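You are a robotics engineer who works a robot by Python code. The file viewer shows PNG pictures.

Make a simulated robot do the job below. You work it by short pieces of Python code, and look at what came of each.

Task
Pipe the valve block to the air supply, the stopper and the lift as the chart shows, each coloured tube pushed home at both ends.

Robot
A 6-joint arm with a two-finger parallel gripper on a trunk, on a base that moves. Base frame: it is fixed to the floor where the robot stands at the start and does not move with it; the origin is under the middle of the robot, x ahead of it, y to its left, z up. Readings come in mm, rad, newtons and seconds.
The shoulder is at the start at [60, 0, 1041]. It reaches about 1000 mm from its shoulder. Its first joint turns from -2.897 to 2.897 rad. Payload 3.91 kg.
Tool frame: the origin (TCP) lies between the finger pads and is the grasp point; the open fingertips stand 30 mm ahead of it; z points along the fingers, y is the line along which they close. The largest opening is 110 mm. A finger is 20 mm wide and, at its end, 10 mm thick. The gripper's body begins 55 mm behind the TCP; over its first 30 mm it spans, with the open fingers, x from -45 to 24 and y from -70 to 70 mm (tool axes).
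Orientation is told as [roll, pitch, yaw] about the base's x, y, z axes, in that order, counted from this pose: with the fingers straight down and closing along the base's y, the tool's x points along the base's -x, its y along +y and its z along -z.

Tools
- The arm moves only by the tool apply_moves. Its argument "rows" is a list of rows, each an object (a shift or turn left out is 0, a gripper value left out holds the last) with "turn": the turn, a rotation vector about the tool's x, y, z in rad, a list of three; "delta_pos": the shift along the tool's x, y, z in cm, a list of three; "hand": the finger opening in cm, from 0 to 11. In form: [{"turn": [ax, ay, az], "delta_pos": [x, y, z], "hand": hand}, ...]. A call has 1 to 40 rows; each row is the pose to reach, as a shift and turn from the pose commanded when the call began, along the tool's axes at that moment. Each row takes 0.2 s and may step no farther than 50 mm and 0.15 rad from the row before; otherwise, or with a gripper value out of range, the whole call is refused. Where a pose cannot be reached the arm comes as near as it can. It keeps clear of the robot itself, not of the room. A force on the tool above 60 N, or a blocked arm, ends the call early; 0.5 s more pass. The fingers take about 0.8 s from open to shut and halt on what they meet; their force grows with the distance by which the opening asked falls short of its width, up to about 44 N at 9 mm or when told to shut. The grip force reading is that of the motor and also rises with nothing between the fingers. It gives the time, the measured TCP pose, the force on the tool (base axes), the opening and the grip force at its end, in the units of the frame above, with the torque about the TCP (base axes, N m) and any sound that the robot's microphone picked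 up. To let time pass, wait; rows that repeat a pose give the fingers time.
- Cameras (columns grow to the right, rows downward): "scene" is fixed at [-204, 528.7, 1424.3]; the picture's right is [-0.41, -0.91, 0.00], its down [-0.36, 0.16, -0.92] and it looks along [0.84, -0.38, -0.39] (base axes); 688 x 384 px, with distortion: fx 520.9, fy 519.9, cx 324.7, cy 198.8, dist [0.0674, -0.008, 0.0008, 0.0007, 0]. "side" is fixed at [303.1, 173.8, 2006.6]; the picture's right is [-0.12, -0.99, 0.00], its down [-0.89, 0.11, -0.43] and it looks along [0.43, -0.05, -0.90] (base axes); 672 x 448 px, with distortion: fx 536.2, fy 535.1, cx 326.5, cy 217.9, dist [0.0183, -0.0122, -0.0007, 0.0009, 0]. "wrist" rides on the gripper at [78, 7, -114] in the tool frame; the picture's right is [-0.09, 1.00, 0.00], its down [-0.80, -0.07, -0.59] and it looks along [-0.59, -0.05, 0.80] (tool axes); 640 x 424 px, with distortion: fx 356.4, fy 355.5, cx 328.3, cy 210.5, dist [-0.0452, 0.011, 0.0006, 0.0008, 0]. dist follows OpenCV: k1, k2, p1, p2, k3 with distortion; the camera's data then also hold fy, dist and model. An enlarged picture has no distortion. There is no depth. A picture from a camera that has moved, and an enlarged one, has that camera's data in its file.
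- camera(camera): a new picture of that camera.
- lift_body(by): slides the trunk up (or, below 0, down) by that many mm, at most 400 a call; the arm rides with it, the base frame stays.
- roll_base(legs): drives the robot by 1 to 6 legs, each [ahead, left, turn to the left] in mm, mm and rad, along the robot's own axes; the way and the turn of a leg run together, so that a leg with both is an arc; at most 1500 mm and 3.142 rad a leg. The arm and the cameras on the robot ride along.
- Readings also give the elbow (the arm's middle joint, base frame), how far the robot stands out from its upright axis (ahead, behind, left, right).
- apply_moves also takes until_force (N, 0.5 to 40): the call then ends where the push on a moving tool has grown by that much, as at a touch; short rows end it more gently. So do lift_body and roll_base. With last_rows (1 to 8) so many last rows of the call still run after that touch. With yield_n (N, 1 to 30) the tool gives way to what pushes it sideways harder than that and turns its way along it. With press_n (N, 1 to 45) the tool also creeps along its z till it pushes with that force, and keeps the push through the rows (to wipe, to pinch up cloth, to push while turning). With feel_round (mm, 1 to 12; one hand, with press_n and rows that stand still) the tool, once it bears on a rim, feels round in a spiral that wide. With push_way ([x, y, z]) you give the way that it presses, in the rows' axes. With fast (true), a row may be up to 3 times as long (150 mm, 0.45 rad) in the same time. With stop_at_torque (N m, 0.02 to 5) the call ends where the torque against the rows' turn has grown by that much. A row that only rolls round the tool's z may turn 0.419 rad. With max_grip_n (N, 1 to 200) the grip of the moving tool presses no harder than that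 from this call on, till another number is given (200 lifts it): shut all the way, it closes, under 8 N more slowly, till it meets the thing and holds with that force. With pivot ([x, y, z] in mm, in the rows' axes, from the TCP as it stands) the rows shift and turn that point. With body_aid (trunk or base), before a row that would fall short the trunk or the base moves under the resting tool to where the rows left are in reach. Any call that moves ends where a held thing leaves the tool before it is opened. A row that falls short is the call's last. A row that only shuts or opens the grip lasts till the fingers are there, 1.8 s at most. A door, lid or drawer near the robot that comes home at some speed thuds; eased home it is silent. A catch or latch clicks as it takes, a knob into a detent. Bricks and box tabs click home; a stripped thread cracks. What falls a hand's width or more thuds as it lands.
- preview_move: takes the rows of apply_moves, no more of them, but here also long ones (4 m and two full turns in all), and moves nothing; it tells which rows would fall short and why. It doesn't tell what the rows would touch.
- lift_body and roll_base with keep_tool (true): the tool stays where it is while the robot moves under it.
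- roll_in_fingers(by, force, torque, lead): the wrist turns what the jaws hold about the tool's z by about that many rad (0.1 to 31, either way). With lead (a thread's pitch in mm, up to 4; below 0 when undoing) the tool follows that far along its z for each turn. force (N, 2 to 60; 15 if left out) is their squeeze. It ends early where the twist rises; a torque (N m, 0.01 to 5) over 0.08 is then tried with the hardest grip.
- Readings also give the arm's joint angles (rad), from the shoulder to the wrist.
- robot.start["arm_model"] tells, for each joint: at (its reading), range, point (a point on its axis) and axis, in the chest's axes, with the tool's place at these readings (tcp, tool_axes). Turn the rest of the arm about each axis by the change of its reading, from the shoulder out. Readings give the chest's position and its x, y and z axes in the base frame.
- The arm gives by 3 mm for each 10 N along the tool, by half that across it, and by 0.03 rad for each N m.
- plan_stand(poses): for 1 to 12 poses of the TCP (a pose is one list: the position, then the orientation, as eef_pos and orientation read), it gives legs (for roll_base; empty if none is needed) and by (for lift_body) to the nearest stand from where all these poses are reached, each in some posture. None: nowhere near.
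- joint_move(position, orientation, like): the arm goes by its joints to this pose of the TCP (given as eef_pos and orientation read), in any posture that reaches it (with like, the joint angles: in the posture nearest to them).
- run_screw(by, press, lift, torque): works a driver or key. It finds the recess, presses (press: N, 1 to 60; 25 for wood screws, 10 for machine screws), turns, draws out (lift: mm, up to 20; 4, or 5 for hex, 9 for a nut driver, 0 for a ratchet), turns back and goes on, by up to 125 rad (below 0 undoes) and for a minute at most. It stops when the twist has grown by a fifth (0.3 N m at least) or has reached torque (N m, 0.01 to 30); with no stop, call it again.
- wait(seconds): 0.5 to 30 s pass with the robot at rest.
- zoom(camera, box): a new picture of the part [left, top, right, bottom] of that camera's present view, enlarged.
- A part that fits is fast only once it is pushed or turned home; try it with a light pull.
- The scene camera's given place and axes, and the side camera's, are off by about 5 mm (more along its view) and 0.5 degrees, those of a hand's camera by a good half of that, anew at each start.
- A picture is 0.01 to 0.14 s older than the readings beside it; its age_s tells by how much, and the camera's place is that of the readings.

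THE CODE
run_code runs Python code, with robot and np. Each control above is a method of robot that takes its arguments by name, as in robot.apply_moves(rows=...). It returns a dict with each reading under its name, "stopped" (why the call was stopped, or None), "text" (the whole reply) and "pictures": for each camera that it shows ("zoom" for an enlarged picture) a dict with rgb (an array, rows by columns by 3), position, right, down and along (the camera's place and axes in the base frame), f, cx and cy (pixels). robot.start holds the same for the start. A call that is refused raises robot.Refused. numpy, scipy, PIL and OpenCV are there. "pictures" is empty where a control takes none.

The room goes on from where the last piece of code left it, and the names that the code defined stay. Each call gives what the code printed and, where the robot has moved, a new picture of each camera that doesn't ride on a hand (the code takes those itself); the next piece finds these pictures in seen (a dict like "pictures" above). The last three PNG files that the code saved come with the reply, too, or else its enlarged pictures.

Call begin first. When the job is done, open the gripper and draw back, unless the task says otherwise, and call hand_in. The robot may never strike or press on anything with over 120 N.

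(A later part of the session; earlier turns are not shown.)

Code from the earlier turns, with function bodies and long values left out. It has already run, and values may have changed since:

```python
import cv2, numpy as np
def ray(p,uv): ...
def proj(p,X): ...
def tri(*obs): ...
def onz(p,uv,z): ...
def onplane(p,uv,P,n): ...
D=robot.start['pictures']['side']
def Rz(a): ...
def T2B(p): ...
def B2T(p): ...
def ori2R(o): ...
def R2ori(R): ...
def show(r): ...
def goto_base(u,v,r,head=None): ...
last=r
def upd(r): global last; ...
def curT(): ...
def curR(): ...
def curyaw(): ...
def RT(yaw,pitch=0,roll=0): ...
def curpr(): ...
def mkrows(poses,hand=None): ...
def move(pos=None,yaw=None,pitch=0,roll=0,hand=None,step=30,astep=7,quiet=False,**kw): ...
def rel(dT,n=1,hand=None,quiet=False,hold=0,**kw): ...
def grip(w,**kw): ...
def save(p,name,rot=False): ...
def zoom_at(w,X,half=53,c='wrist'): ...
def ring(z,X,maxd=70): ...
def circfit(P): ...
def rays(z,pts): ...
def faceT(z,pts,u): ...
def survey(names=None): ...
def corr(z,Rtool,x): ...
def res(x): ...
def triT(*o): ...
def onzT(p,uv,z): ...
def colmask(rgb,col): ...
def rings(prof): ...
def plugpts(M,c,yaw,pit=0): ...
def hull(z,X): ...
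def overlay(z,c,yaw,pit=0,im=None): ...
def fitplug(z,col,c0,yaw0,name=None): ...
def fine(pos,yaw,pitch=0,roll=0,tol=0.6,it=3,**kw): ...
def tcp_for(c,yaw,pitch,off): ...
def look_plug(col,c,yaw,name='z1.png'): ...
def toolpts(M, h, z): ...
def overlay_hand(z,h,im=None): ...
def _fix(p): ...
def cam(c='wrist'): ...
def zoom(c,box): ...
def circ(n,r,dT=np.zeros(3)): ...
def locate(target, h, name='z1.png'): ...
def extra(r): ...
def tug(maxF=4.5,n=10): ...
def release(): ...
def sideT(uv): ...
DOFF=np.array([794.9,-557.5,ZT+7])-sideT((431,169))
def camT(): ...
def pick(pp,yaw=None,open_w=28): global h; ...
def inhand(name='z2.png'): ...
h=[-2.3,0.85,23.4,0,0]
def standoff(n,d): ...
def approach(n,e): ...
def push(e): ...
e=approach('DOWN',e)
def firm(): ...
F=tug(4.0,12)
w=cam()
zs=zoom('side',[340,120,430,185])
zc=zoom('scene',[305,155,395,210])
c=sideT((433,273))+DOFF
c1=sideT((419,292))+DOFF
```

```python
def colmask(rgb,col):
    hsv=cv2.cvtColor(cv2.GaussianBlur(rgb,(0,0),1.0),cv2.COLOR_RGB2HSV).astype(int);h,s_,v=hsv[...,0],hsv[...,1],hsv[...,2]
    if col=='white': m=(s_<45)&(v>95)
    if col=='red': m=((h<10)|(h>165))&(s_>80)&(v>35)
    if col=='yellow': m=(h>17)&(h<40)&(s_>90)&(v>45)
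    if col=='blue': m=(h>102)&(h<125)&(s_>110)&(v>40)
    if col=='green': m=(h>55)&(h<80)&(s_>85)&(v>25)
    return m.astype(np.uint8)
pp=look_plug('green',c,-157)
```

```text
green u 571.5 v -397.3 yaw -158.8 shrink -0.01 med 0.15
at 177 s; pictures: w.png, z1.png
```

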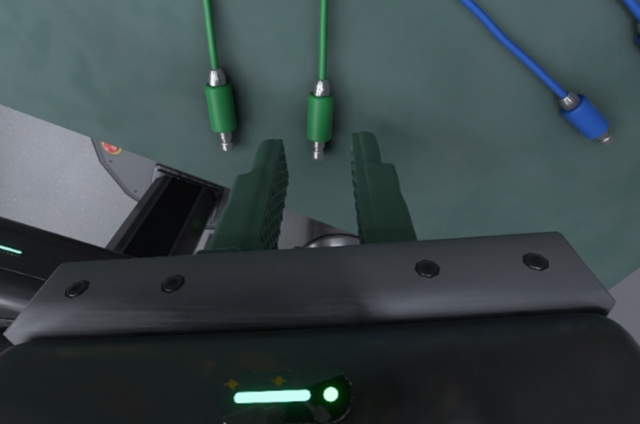

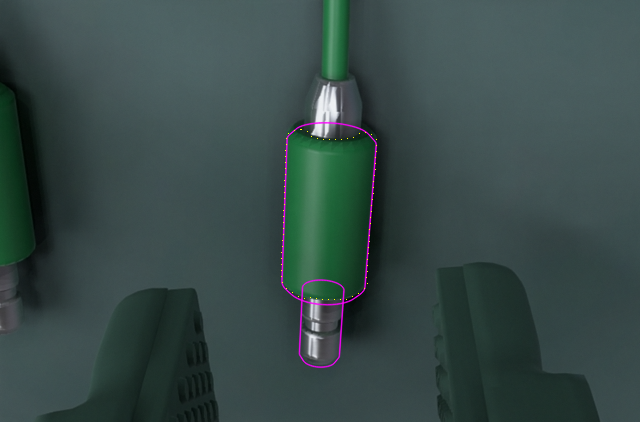

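```python
SB=[270,130,500,290]
if pick(pp):
    rel([0,0,30],n=3);inhand()
    move([560,-440,1000],-150,step=15)
    save(zoom('scene',SB),'a.png')
    move([560,-460,1090],-140,step=15)
    save(zoom('scene',SB),'b.png')
```

```text
t 182.8 T [ 573.372 -396.465  879.5  ] ori [0.001, -0.004, -2.321] yawT -158.5 F_T [-0.142  0.4    0.9  ] w 28.2 g 0.2 stop stopped in row 10: the force on the tool changed by as much as was asked; the commanded pose now lies on the row's line, as far along as the tool got
t 184.5 T [ 571.408 -396.635  881.2  ] ori [0.001, -0.004, -2.321] yawT -158.5 F_T [ 0.408 -0.306 -0.3  ] w 12.3 g 43.7 stop None
touch z 879.9566378081399 in hand [-1.263 -0.721 23.96 ] pitch (np.float64(-0.2291831180523293), np.float64(0.057295779513082325))
t 185.7 T [ 572.328 -395.634  911.5  ] ori [0.001, -0.004, -2.321] yawT -158.5 F_T [-0.976 -0.421  0.3  ] w 12.3 g 44.2 stop None
t 188.1 T [ 558.761 -440.571 1000.2  ] ori [0.0, -0.001, -2.176] yawT -150.2 F_T [ 0.047 -0.133  1.1  ] w 12.3 g 44.3 stop None
t 190.4 T [ 560.538 -459.145 1088.2  ] ori [-0.004, 0.002, -2.002] yawT -140.2 F_T [ 0.671  0.012 -1.1  ] w 12.3 g 43.5 stop None
at 190 s; pictures: scene, side, z2.png, a.png, b.png
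```

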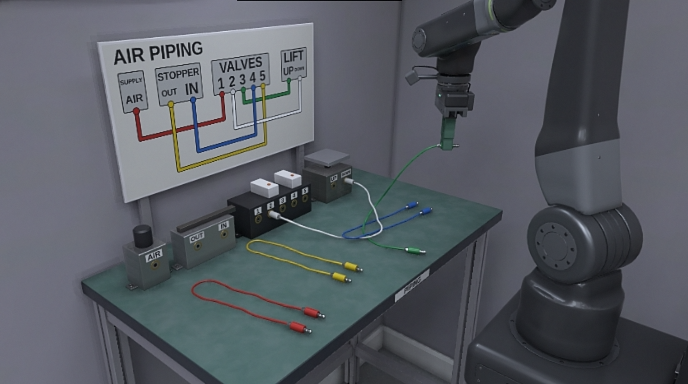

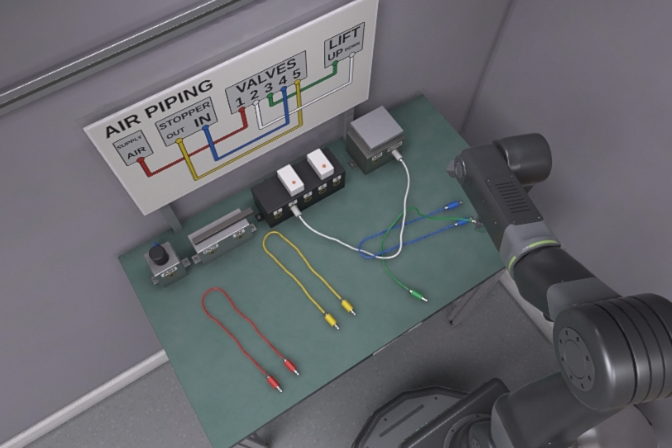

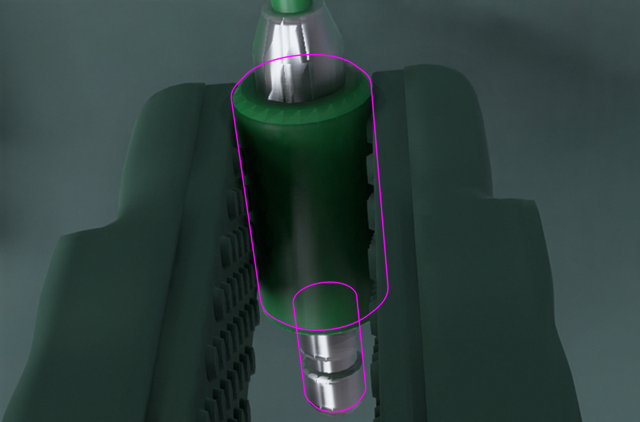

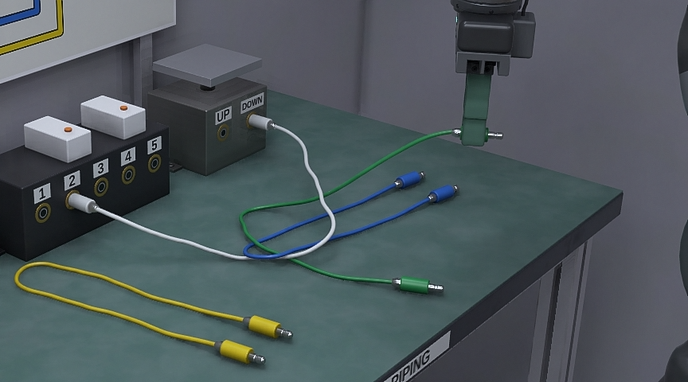

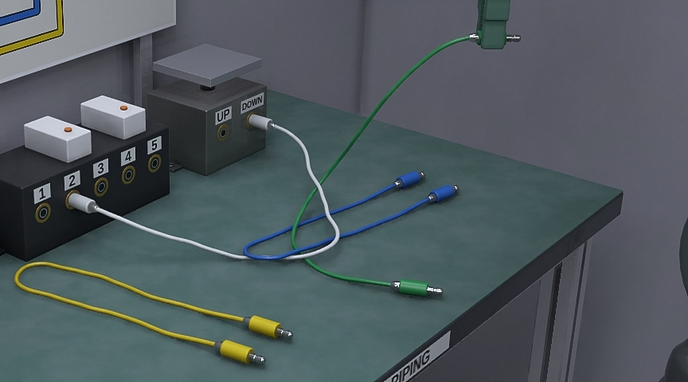

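```python
save(zoom('scene',[330,195,420,255]),'a.png')
save(zoom('side',[345,205,435,285]),'b.png')
```

```text
at 190 s; pictures: a.png, b.png
```

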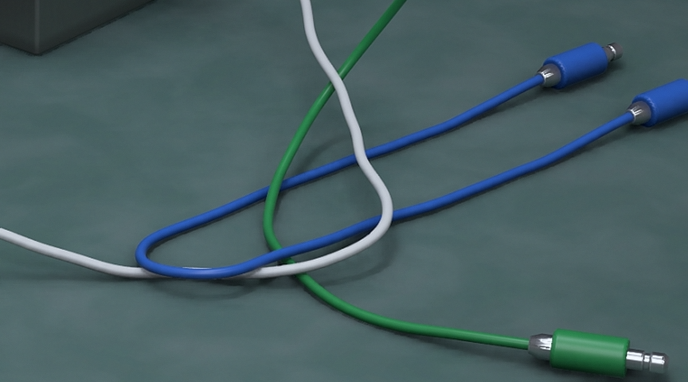

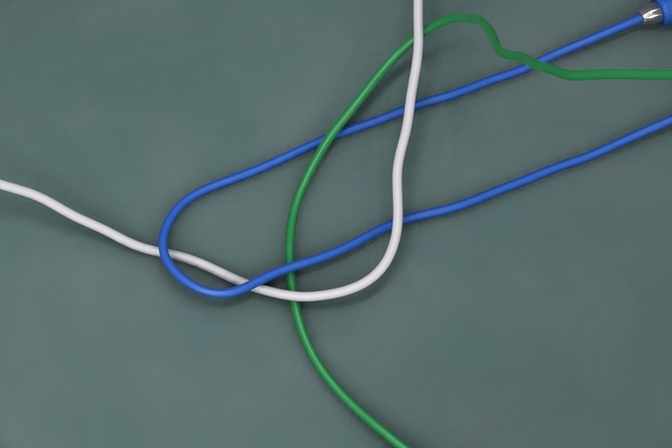

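```python
SB=[270,90,520,290]
r=move([600,-470,1170],-125,step=12,until_force=4)
save(zoom('scene',SB),'a.png')
r=upd(robot.lift_body(by=70,until_force=4));show(r)
save(zoom('scene',SB),'b.png')
```

```text
t 194.5 T [ 601.051 -470.603 1171.2  ] ori [0.0, -0.002, -1.739] yawT -125.1 F_T [-0.396 -0.365 -1.1  ] w 12.3 g 44.0 stop None
t 199.3 T [ 601.388 -469.434 1240.4  ] ori [-0.001, -0.003, -1.732] yawT -124.7 F_T [-0.98  -0.197  0.4  ] w 12.3 g 44.1 stop None
at 199 s; pictures: scene, side, a.png, b.png
```

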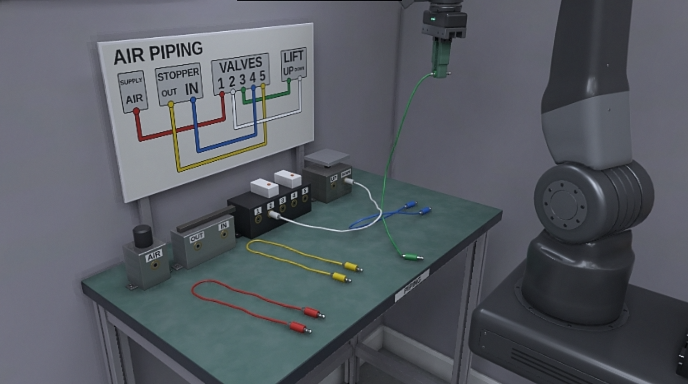

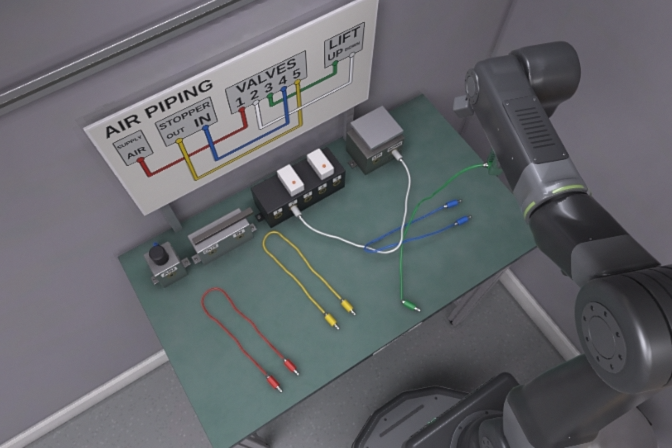

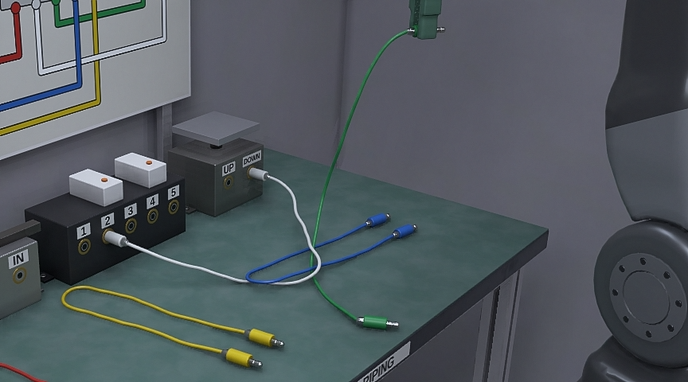

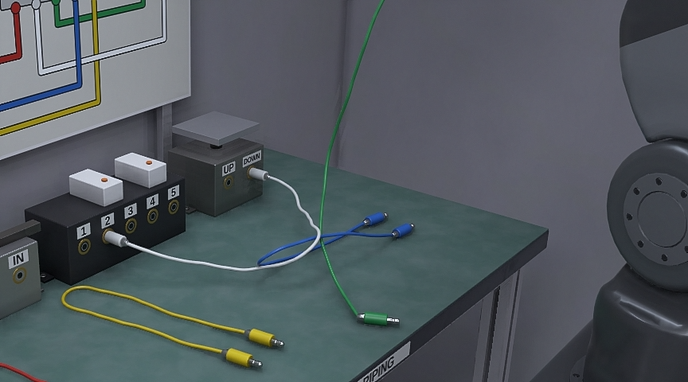

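```python
save(zoom('scene',[335,185,445,270]),'a.png')
save(zoom('side',[350,195,470,315]),'b.png')
print(last['joint angles'])
```

```text
[0.375, 0.325, 0.0, 1.347, -0.003, 1.47, 1.805]
at 199 s; pictures: a.png, b.png
```

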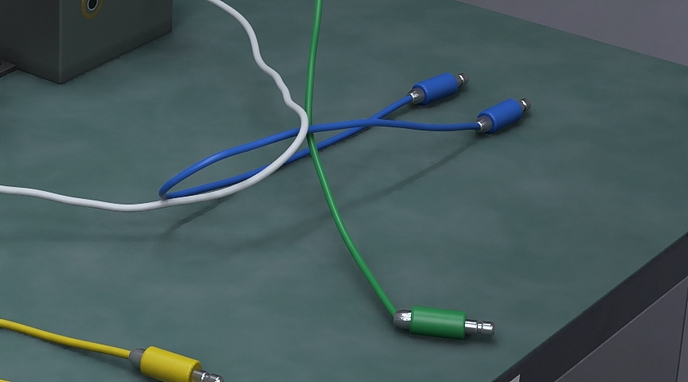

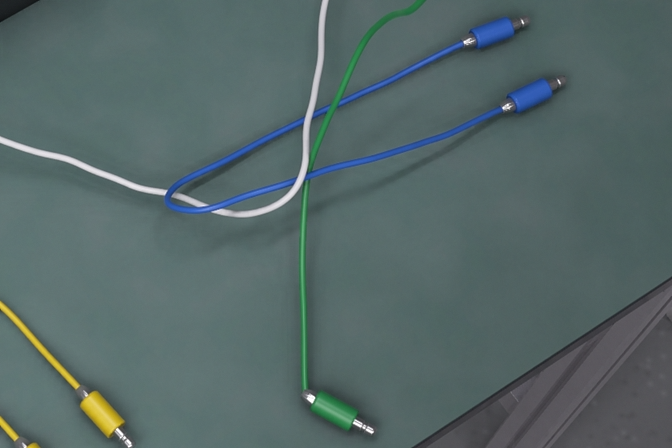

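```python
SB=[280,110,500,290]
r=move([640,-450,1290],-115,step=10,until_force=4)
save(zoom('scene',SB),'a.png')
r=move([660,-430,1340],-105,step=10,until_force=4)
save(zoom('scene',SB),'b.png')
print(last['joint angles'])
```

```text
t 202.6 T [ 640.94  -450.852 1290.1  ] ori [0.003, 0.0, -1.565] yawT -115.2 F_T [ 0.137 -0.176 -0.1  ] w 12.3 g 44.2 stop None
t 206.8 T [ 658.37  -430.802 1341.   ] ori [-0.004, -0.001, -1.387] yawT -105.0 F_T [-0.293 -1.079 -1.1  ] w 12.3 g 44.0 stop None
[0.257, 0.384, 0.0, 0.995, -0.002, 1.766, 1.578]
at 207 s; pictures: scene, side, a.png, b.png
```

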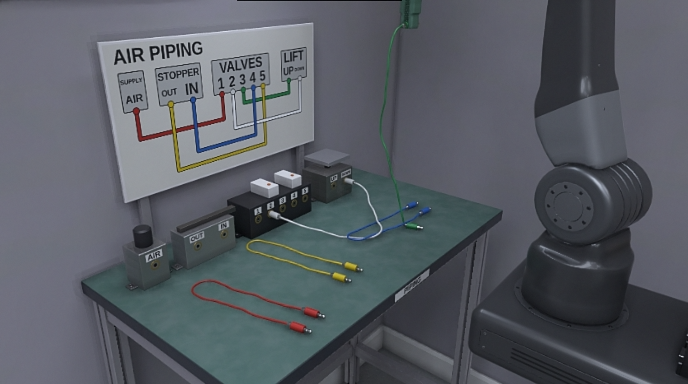

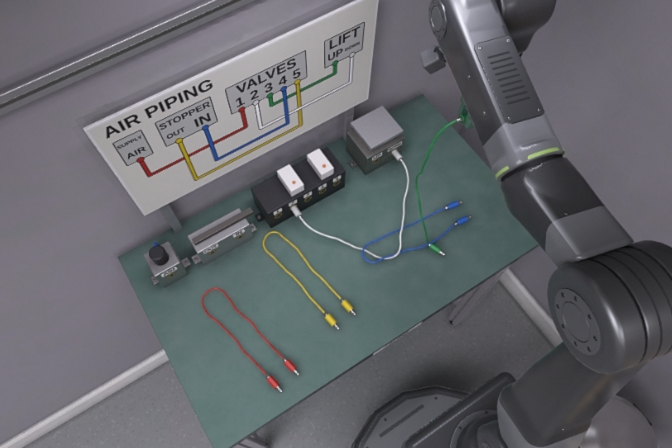

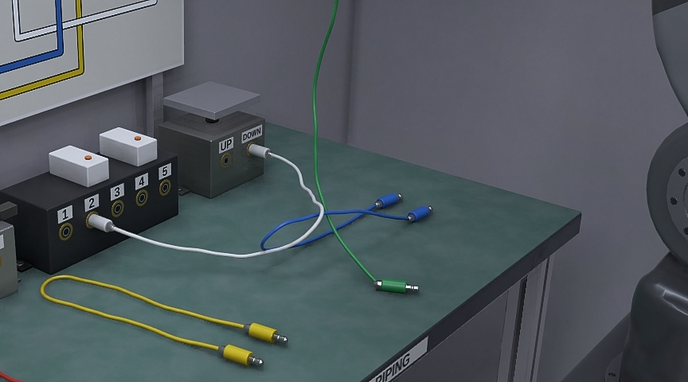

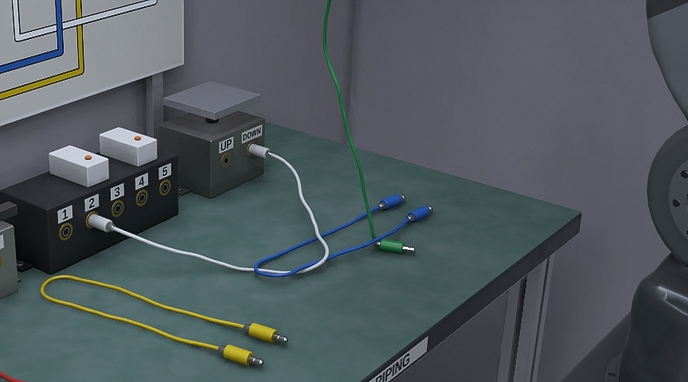

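```python
r=move([665,-435,1385],-100,step=8,until_force=4)
save(zoom('scene',[350,170,460,255]),'a.png')
r=move([665,-440,1425],-95,step=8,until_force=4)
save(zoom('scene',[350,170,460,255]),'b.png')
print(last['joint angles'])
```

```text
t 209.1 T [ 664.444 -432.702 1385.9  ] ori [0.005, 0.0, -1.296] yawT -99.8 F_T [-0.4   -0.142 -1.1  ] w 12.3 g 44.2 stop None
t 212.3 T [ 665.681 -441.491 1424.3  ] ori [-0.001, 0.0, -1.22] yawT -95.4 F_T [-0.34  -0.946 -0.3  ] w 12.3 g 43.6 stop None
[0.274, 0.449, 0.0, 0.674, -0.002, 2.018, 1.393]
at 213 s; pictures: scene, side, a.png, b.png
```

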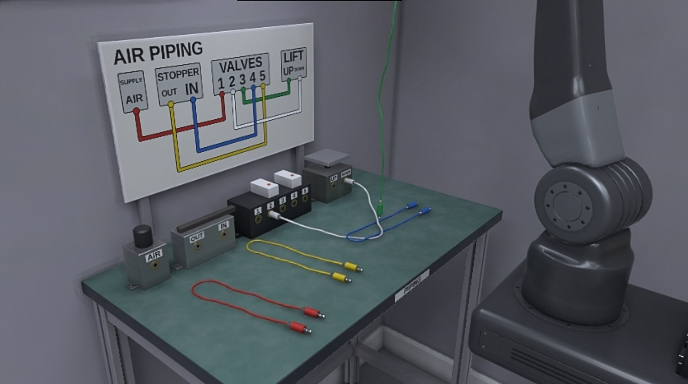

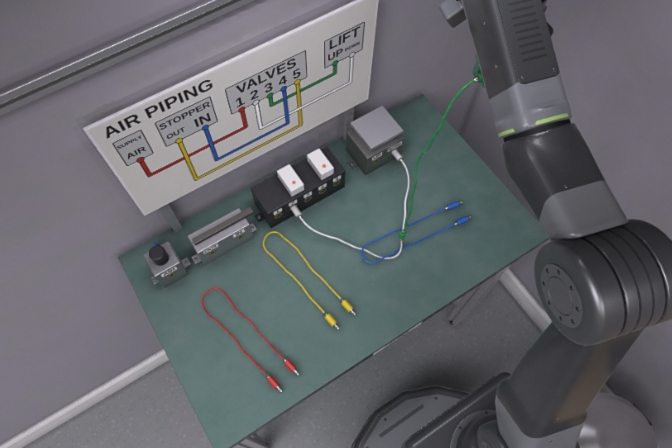

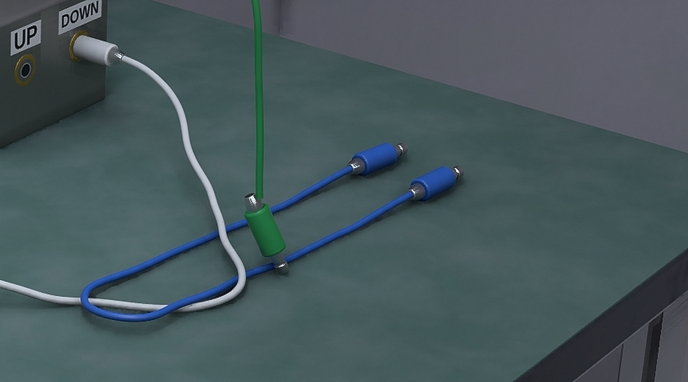

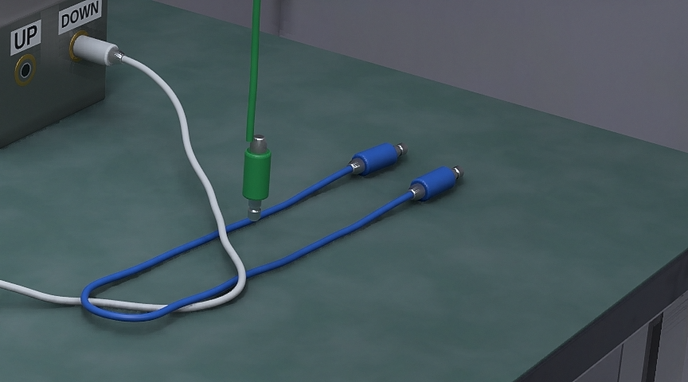

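```python
Dn=seen['side']
print(onzT(D,(505,285),0),onzT(D,(570,352),0),onzT(D,(60,425),0))
print(triT((seen['scene'],(380,208)),(Dn,(402,236))),curT())
def prev(pos,yaw,pitch=0,roll=0):
    print(robot.preview_move(rows=mkrows([(T2B(pos),RT(yaw,pitch,roll))]))['text'])
prev([740,-590,1415],-40,-30)
prev([760,-590,1415],0,-30)
prev([760,-590,1415],-20,-25,0)
```

```text
[ 543.593 -924.458    0.   ] [ 216.987 -954.969    0.   ] [985.097 724.204  -0.   ]
(array([ 660.901, -370.634,  924.3  ]), [0.91, 0.91]) [ 665.681 -441.491 1424.3  ]
every row is in reach
every row is in reach
every row is in reach
at 214 s; pictures: scene, side
```

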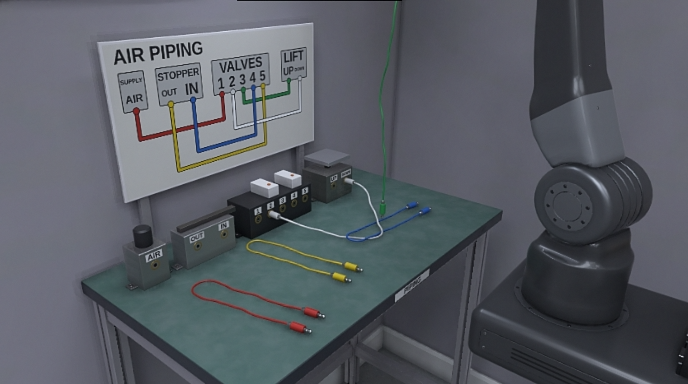

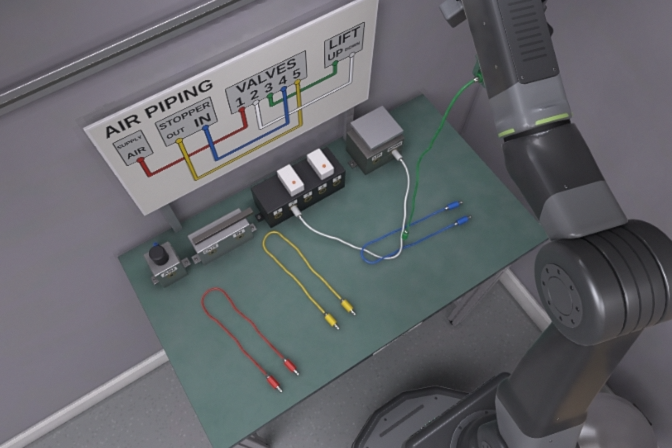

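```python
prev([690,-480,1450],-40,-30);prev([790,-605,1448],-20,-32)
r=move([690,-480,1450],-40,-30,step=8,astep=3)
save(zoom('scene',[340,150,480,255]),'a.png')
r=move([710,-610,1450],-30,-32,step=8,astep=3)
r=move([790,-610,1448],-20,-32,step=8,astep=3)
upd(robot.wait(seconds=3))
save(zoom('scene',[340,150,480,255]),'b.png')
```

```text
every row is in reach
every row is in reach
t 218.9 T [ 690.02  -480.355 1450.9  ] ori [0.002, -0.526, -0.244] yawT -39.5 F_T [ 0.275 -0.353 -1.3  ] w 12.3 g 44.0 stop None
t 224.7 T [ 708.605 -609.098 1447.8  ] ori [-0.006, -0.557, -0.086] yawT -30.4 F_T [-0.851  0.074  0.   ] w 12.3 g 43.5 stop None
t 228.0 T [ 791.659 -611.042 1448.   ] ori [0.004, -0.559, 0.093] yawT -20.2 F_T [ 0.176  0.137 -0.8  ] w 12.3 g 44.8 stop None
at 231 s; pictures: scene, side, a.png, b.png
```

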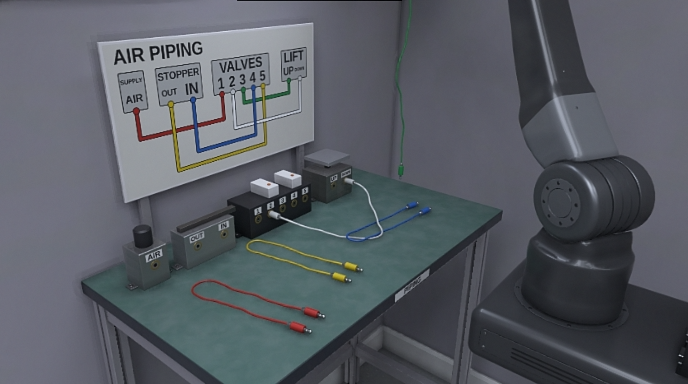

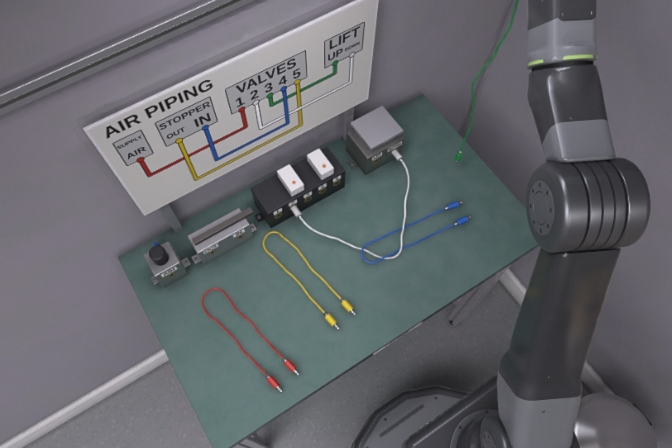

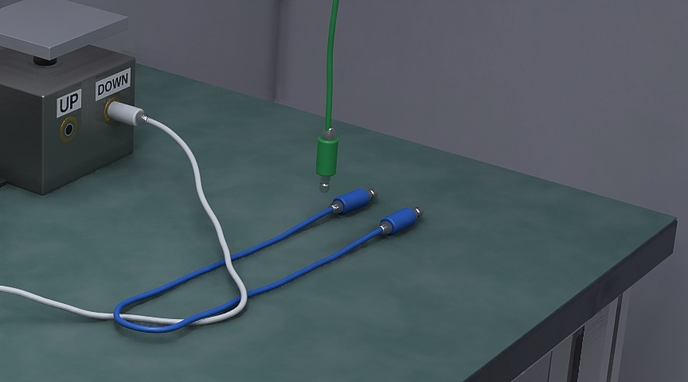

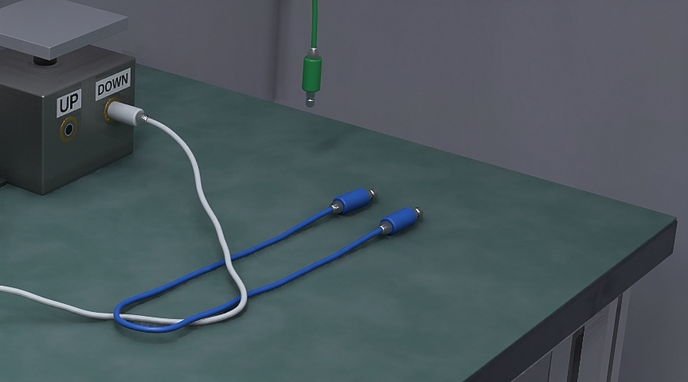

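```python
print(triT((seen['scene'],(401,170)),(seen['side'],(459,156))))
r=move([790,-600,1405],-20,-32,step=6,astep=3)
save(zoom('scene',[340,150,480,255]),'a.png')
r=move([790,-520,1350],-20,-25,step=8,astep=3)
save(zoom('scene',[340,150,480,255]),'b.png')
r=move([770,-420,1250],-15,-10,step=10,astep=3)
```

```text
(array([ 752.098, -601.742,  933.264]), [2.35, 2.35])
t 233.6 T [ 788.442 -599.204 1406.3  ] ori [-0.001, -0.564, 0.096] yawT -20.0 F_T [-0.455  0.439 -0.4  ] w 12.3 g 44.3 stop None
t 238.1 T [ 790.789 -518.559 1349.5  ] ori [-0.005, -0.435, 0.101] yawT -19.7 F_T [-0.675  0.211 -0.1  ] w 12.3 g 44.3 stop None
t 243.5 T [ 769.141 -419.931 1251.6  ] ori [0.006, -0.175, 0.179] yawT -15.2 F_T [ 0.765 -0.254  0.5  ] w 12.3 g 44.3 stop None
at 244 s; pictures: scene, side, a.png, b.png
```

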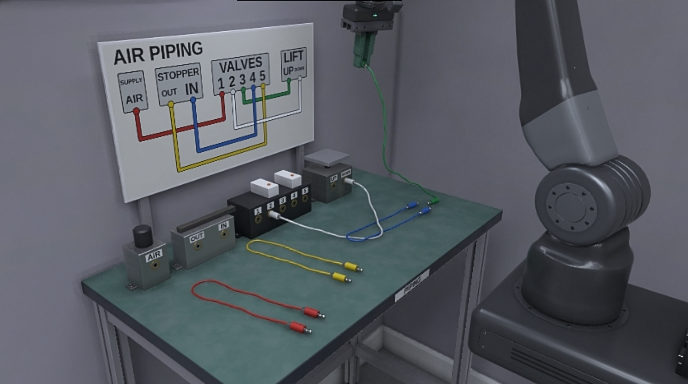

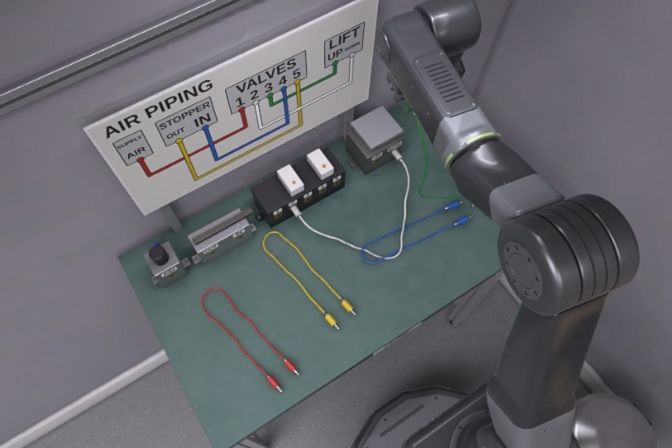

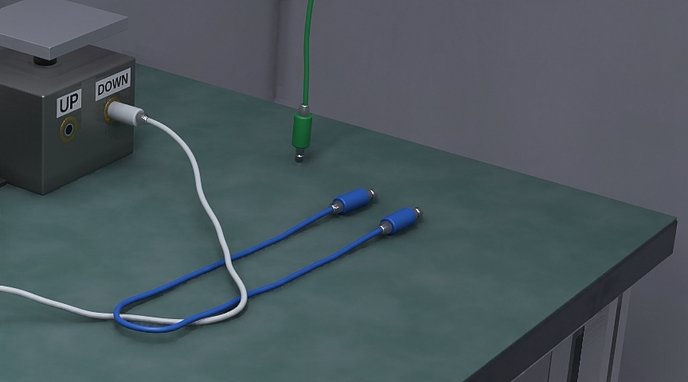

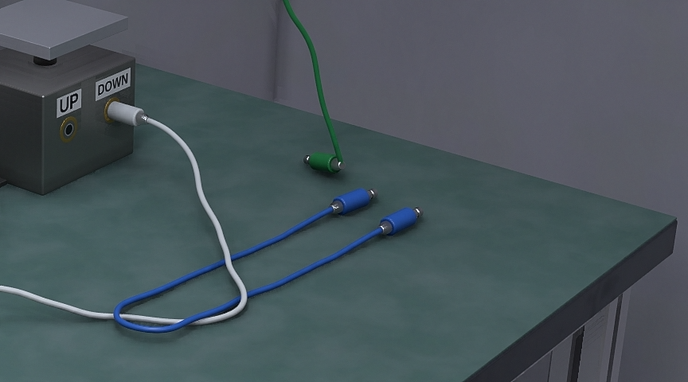

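```python
a=zoom('scene',[380,165,470,225]);save(a,'a.png')
b=zoom('side',[410,160,520,235]);save(b,'b.png')
```

```text
at 244 s; pictures: a.png, b.png
```

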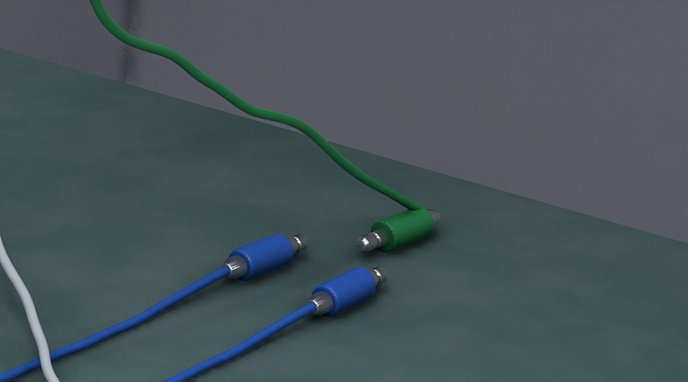

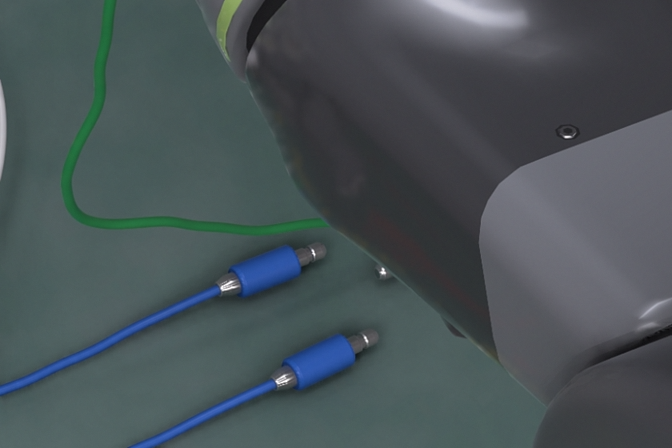

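```python
SB=[340,150,480,255]
r=move([740,-560,1370],-20,-28,step=12,astep=3)
r=move([740,-610,1435],-20,-32,step=8,astep=3)
prev([795,-640,1420],-20,-32)
r=move([795,-640,1420],-20,-32,step=6,astep=3)
upd(robot.wait(seconds=4))
r=move([795,-640,1396],-20,-32,step=5,astep=3)
save(zoom('scene',SB),'a.png')
r=move([795,-570,1392],-20,-32,step=8,astep=3)
r=move([795,-510,1378],-20,-32,step=8,astep=3)
save(zoom('scene',SB),'b.png')
r=move([795,-445,1342],-20,-32,step=8,astep=3)
save(zoom('scene',SB),'c.png')
```

```text
t 248.1 T [ 741.29  -560.317 1369.3  ] ori [-0.005, -0.486, 0.1] yawT -19.8 F_T [-0.107  0.937  0.3  ] w 12.3 g 44.4 stop None
t 251.0 T [ 739.551 -611.117 1434.7  ] ori [0.009, -0.558, 0.096] yawT -20.0 F_T [ 0.099 -0.49  -0.7  ] w 12.3 g 43.5 stop None
every row is in reach
t 254.6 T [ 794.414 -638.947 1420.3  ] ori [-0.006, -0.557, 0.092] yawT -20.2 F_T [-0.671 -0.012 -0.5  ] w 12.3 g 43.9 stop None
t 260.5 T [ 795.183 -639.425 1396.   ] ori [0.003, -0.561, 0.097] yawT -19.9 F_T [-0.997  0.697 -0.3  ] w 12.3 g 43.6 stop None
t 264.1 T [ 796.1   -570.838 1391.9  ] ori [0.002, -0.561, 0.097] yawT -19.9 F_T [-1.251 -0.068 -0.5  ] w 12.3 g 43.7 stop None
t 267.0 T [ 795.133 -509.219 1378.1  ] ori [-0.006, -0.557, 0.101] yawT -19.7 F_T [-0.667 -0.236 -0.8  ] w 12.3 g 43.9 stop None
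t 270.0 T [ 793.192 -445.695 1341.1  ] ori [0.002, -0.56, 0.096] yawT -20.0 F_T [-0.043 -0.09  -0.3  ] w 12.3 g 43.7 stop None
at 270 s; pictures: scene, side, a.png, b.png, c.png
```

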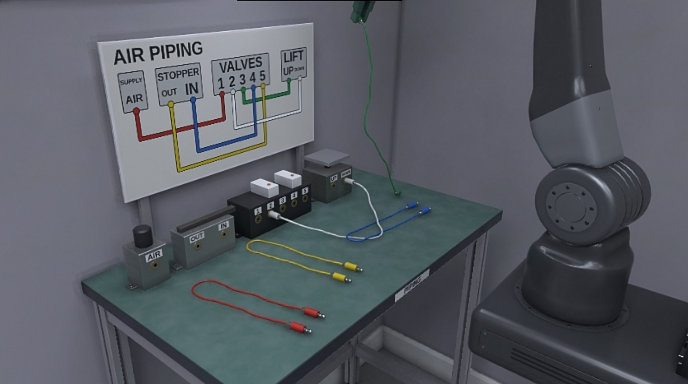

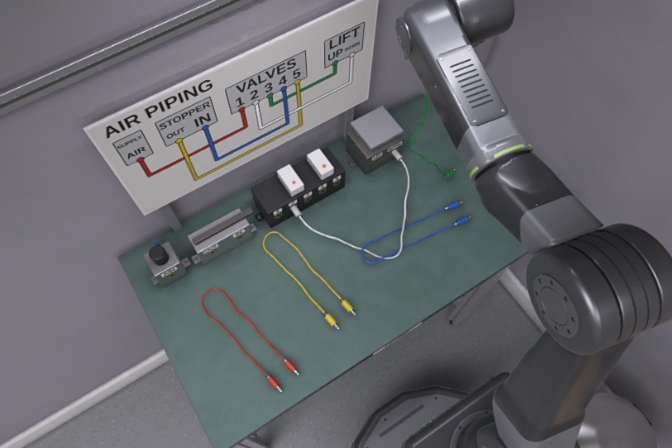

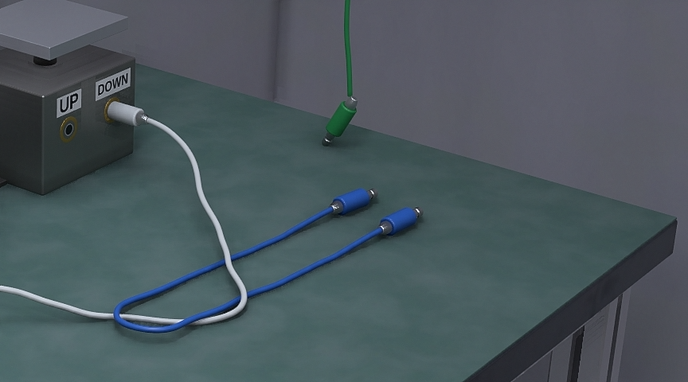

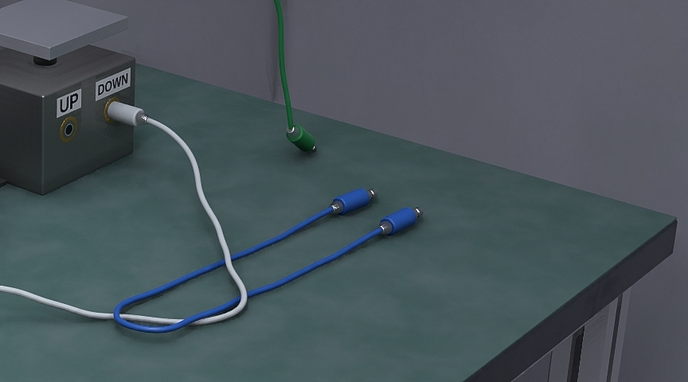

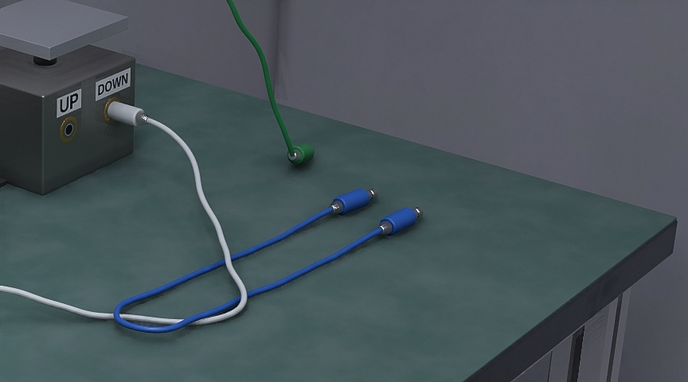

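```python
SB=[250,140,480,270]
r=move([790,-290,1230],-10,-10,step=12,astep=3)
r=move([780,-180,1060],0,0,step=12,astep=3)
save(zoom('scene',SB),'a.png')
r=move([770,-190,975],0,0,step=12,astep=3)
r=move([780,-247,965],0,0,step=10,astep=3)
save(zoom('scene',SB),'b.png')
h=[-1.6,0.85,23.4,0,0]
inhand()
```

```text
t 274.9 T [ 791.534 -289.129 1230.8  ] ori [0.0, -0.169, 0.271] yawT -10.0 F_T [-0.761  0.031  0.5  ] w 12.3 g 44.2 stop None
t 279.4 T [ 779.789 -179.493 1060.1  ] ori [-0.001, -0.007, 0.445] yawT -0.0 F_T [-0.765  0.254 -0.2  ] w 12.3 g 43.3 stop None
t 281.9 T [ 771.53  -192.394  975.9  ] ori [-0.002, -0.002, 0.443] yawT -0.1 F_T [-0.017  0.894 -1.1  ] w 12.3 g 43.8 stop None
t 283.8 T [ 779.131 -247.538  964.4  ] ori [0.0, -0.002, 0.446] yawT 0.1 F_T [-0.228  0.219  0.2  ] w 12.3 g 44.1 stop None
at 284 s; pictures: scene, side, a.png, b.png, z2.png
```

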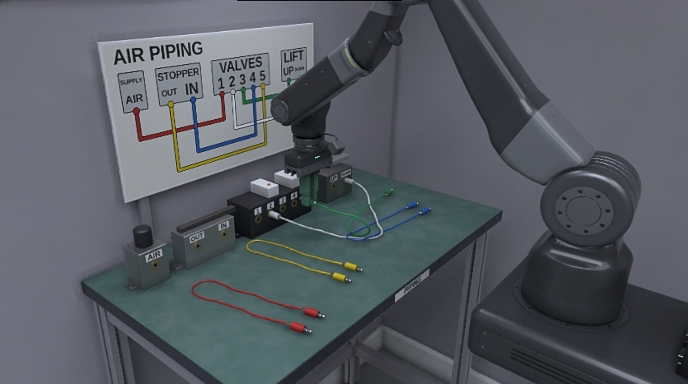

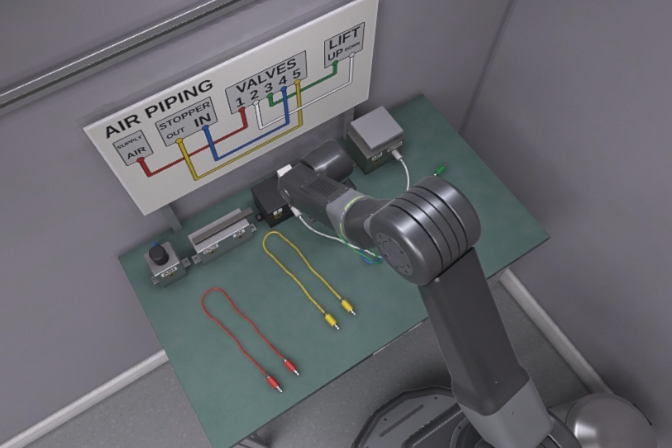

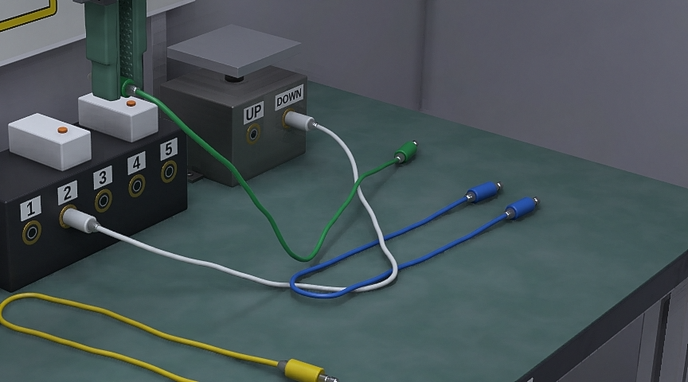

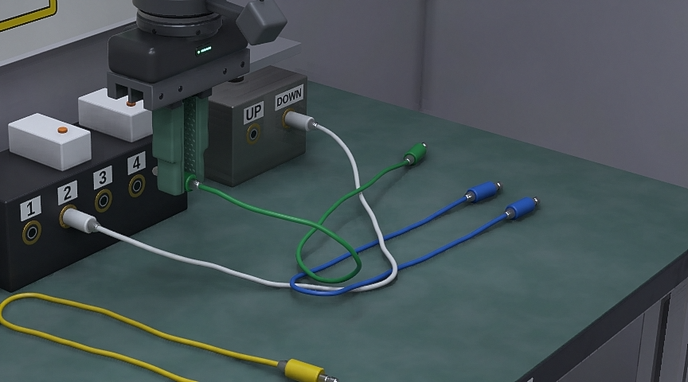

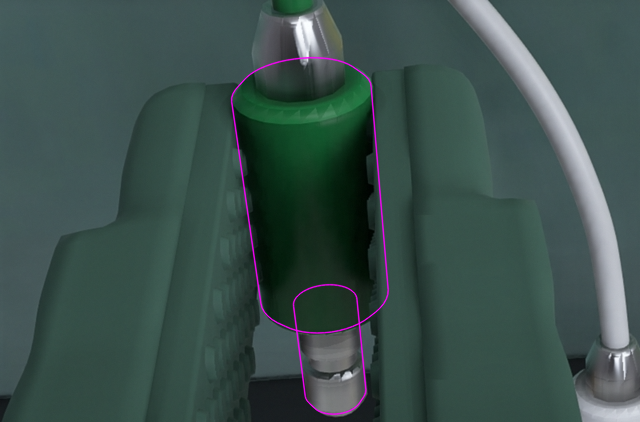

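```python
r=move([780,-180,1080],0,0,step=12)
r=move([760,-110,1060],0,0,step=12)
r=move([740,-70,955],0,0,step=10)
save(zoom('scene',SB),'a.png')
r=move([770,-247,950],0,0,step=10)
save(zoom('scene',SB),'b.png')
```

```text
t 287.0 T [ 781.811 -177.577 1080.   ] ori [0.001, 0.004, 0.447] yawT 0.1 F_T [-0.056  0.58  -0.9  ] w 12.3 g 43.6 stop None
t 289.4 T [ 758.693 -110.6   1059.5  ] ori [0.002, 0.004, 0.447] yawT 0.1 F_T [ 0.219  0.228 -0.5  ] w 12.3 g 44.1 stop None
t 293.1 T [741.785 -69.629 955.   ] ori [-0.007, 0.002, 0.438] yawT -0.4 F_T [-0.985  0.026  0.8  ] w 12.3 g 44.5 stop None
t 297.6 T [ 769.671 -248.788  949.7  ] ori [-0.003, -0.002, 0.444] yawT -0.1 F_T [ 0.047 -0.133  0.4  ] w 12.3 g 43.8 stop None
at 298 s; pictures: scene, side, a.png, b.png
```

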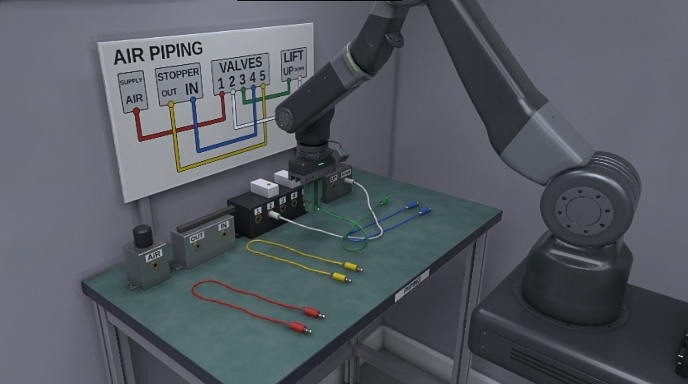

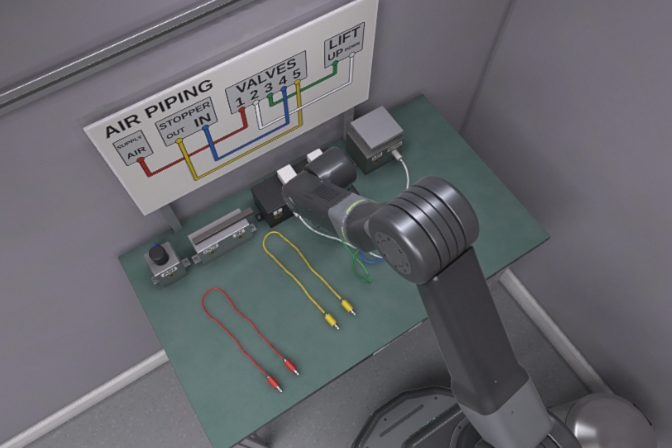

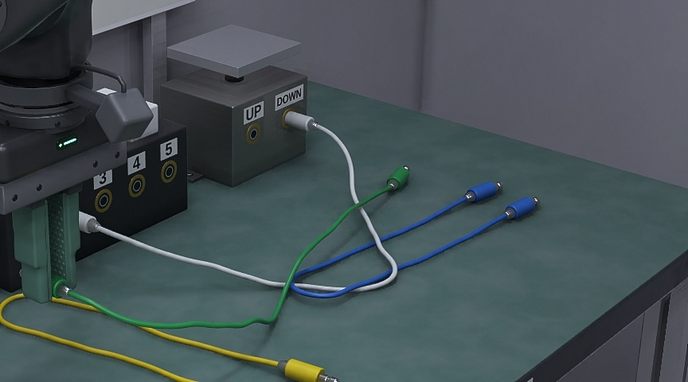

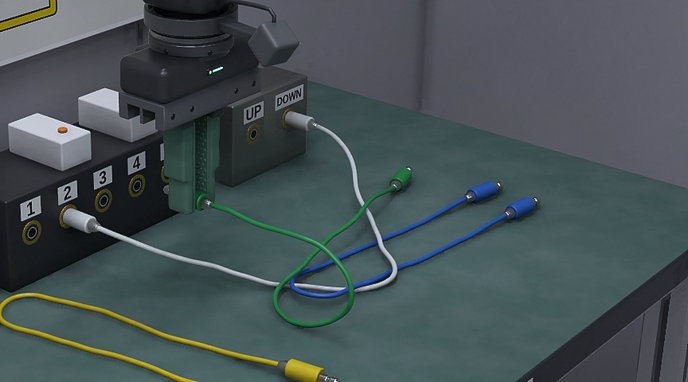

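```python
def seth(x):
    # x as fitted with z=23.4; slide along the line of sight to the height that the seated plugs showed
    global h
    h=[x+0.6*1.3,0.85,22.1,0,0]
seth(-1.6)
r=move(standoff('3',20)+[0,0,20],0,step=10,until_force=5)
r=rel(standoff('3',12)-camT(),n=6,until_force=5)
e=locate('3',h,'a.png')
e=approach('3',e)
```

```text
t 300.2 T [ 819.445 -248.265  937.5  ] ori [0.012, 0.001, 0.45] yawT 0.3 F_T [ 0.314 -0.039 -0.2  ] w 12.3 g 44.1 stop None
t 302.3 T [ 826.265 -246.975  918.3  ] ori [0.01, -0.004, 0.449] yawT 0.2 F_T [ 0.318 -0.262  0.1  ] w 12.3 g 43.6 stop None
rings ['1', '5'] d [0.018 0.451 1.005] [0.035 0.36  1.152] n 346 tip->hole [12.505 -1.33  -0.075] tool ori [ 0.631 -0.127  0.265]
rings ['1', '5'] d [0.565 0.595 0.255] [0.633 0.673 0.108] n 303 tip->hole [ 4.201  0.434 -0.25 ] tool ori [ 0.602 -0.197  0.156]
at 304 s; pictures: scene, side, a.png, z1.png
```

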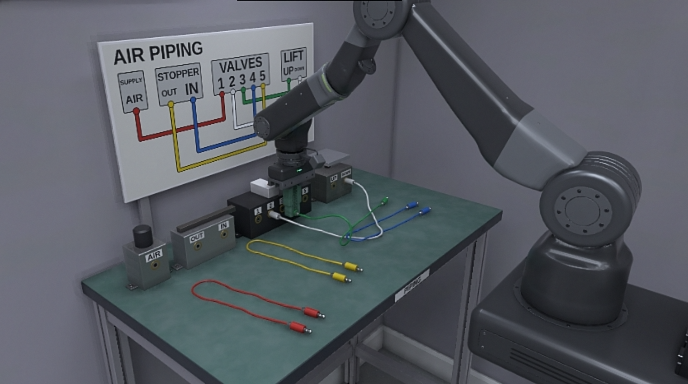

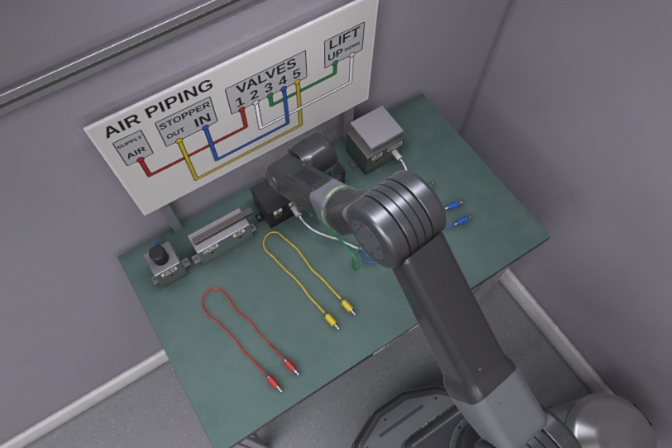

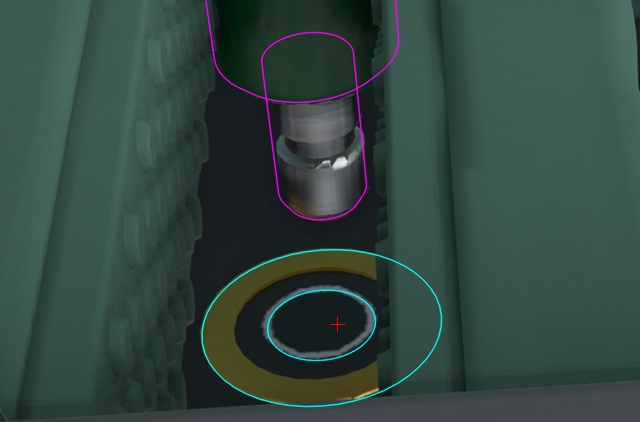

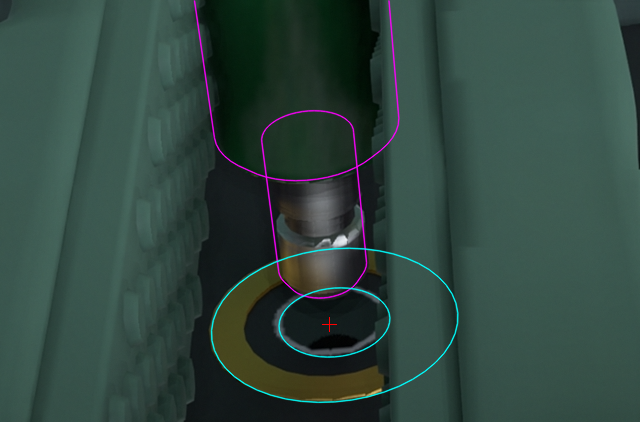

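```python
def seat(e):
    ok=push(e)
    if not ok: print('NO SNAP');inhand();return False
    firm();F=tug(4.0,12)
    if F[0]>3:
        release();save(cam(),'w.png');return True
    print('NO HOLD');return False
e=e*np.array([1,0.5,1])
ok=seat(e)
```

```text
0 -1.0 [ 837.081 -248.544  918.013] [ 0.053 -0.446  0.02 ] [-0.009  0.004  0.   ] None []
1 1.0 [ 839.089 -248.231  918.911] [-0.215 -0.219 -0.05 ] [ 0.    -0.022 -0.01 ] None []
2 3.0 [ 840.164 -248.052  918.516] [-1.531 -1.352  0.6  ] [-0.04   0.008 -0.03 ] None []
3 5.0 [ 841.948 -248.395  919.342] [-3.091 -1.417  2.69 ] [-0.05   0.057 -0.06 ] None []
4 7.0 [ 845.299 -248.552  918.306] [-3.333 -0.67   1.92 ] [-0.054  0.003 -0.01 ] None []
5 9.0 [ 845.854 -247.073  919.026] [-4.601 -0.542  1.43 ] [-0.019  0.076  0.   ] None []
6 11.0 [ 847.338 -247.708  918.761] [-7.393 -1.703  1.8  ] [-0.038  0.129 -0.03 ] None []
7 13.0 [ 848.093 -248.463  919.336] [-9.723 -0.082  1.91 ] [-0.004  0.224 -0.02 ] None []
8 15.0 [ 850.708 -249.071  919.194] [-9.086  0.345  1.2  ] [ 0.033  0.162 -0.03 ] None ['heard: snap']
9 17.0 [ 852.862 -247.019  919.289] [-9.617 -0.953  2.05 ] [-0.035  0.205 -0.04 ] None []
10 19.0 [ 851.797 -248.239  919.115] [-13.627  -0.092   2.32 ] [ 0.001  0.21  -0.03 ] None []
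 firm [ 851.857 -248.2    919.179] [-15.77   -0.566   2.13 ] []
 tug 0 [ 851.829 -248.231  919.162] [-15.899  -0.604   2.1  ] []
 tug 1 [ 851.814 -248.24   919.063] [-12.546  -1.495   1.93 ] []
 tug 2 [ 852.782 -248.459  919.012] [-11.249  -0.518   1.84 ] []
 tug 3 [ 853.752 -248.455  919.088] [-7.87  -0.124  1.24 ] []
 tug 4 [ 852.815 -248.048  917.844] [-3.66  -0.636  0.2  ] []
 tug 5 [ 852.625 -247.915  919.53 ] [ 0.343 -0.629 -0.56 ] []
 tug 6 [ 852.6   -247.884  919.576] [ 2.093 -0.699 -0.85 ] []
 tug 7 [ 853.168 -248.297  919.356] [ 5.793 -1.002 -0.84 ] []
t 323.4 T [ 852.693 -246.618  917.3  ] ori [0.009, -0.001, 0.451] yawT 0.3 F_T [-2.752 -1.125 -0.3  ] w 12.3 g 43.9 stop None
t 324.4 T [ 855.224 -248.047  918.8  ] ori [0.009, 0.001, 0.451] yawT 0.3 F_T [-0.882 -0.687  0.   ] w 25.3 g 0.1 stop None
t 326.3 T [ 844.132 -248.074  969.9  ] ori [0.009, 0.001, 0.451] yawT 0.3 F_T [ 0.039  0.314 -1.4  ] w 25.3 g 0.0 stop None
at 326 s; pictures: scene, side, w.png
```

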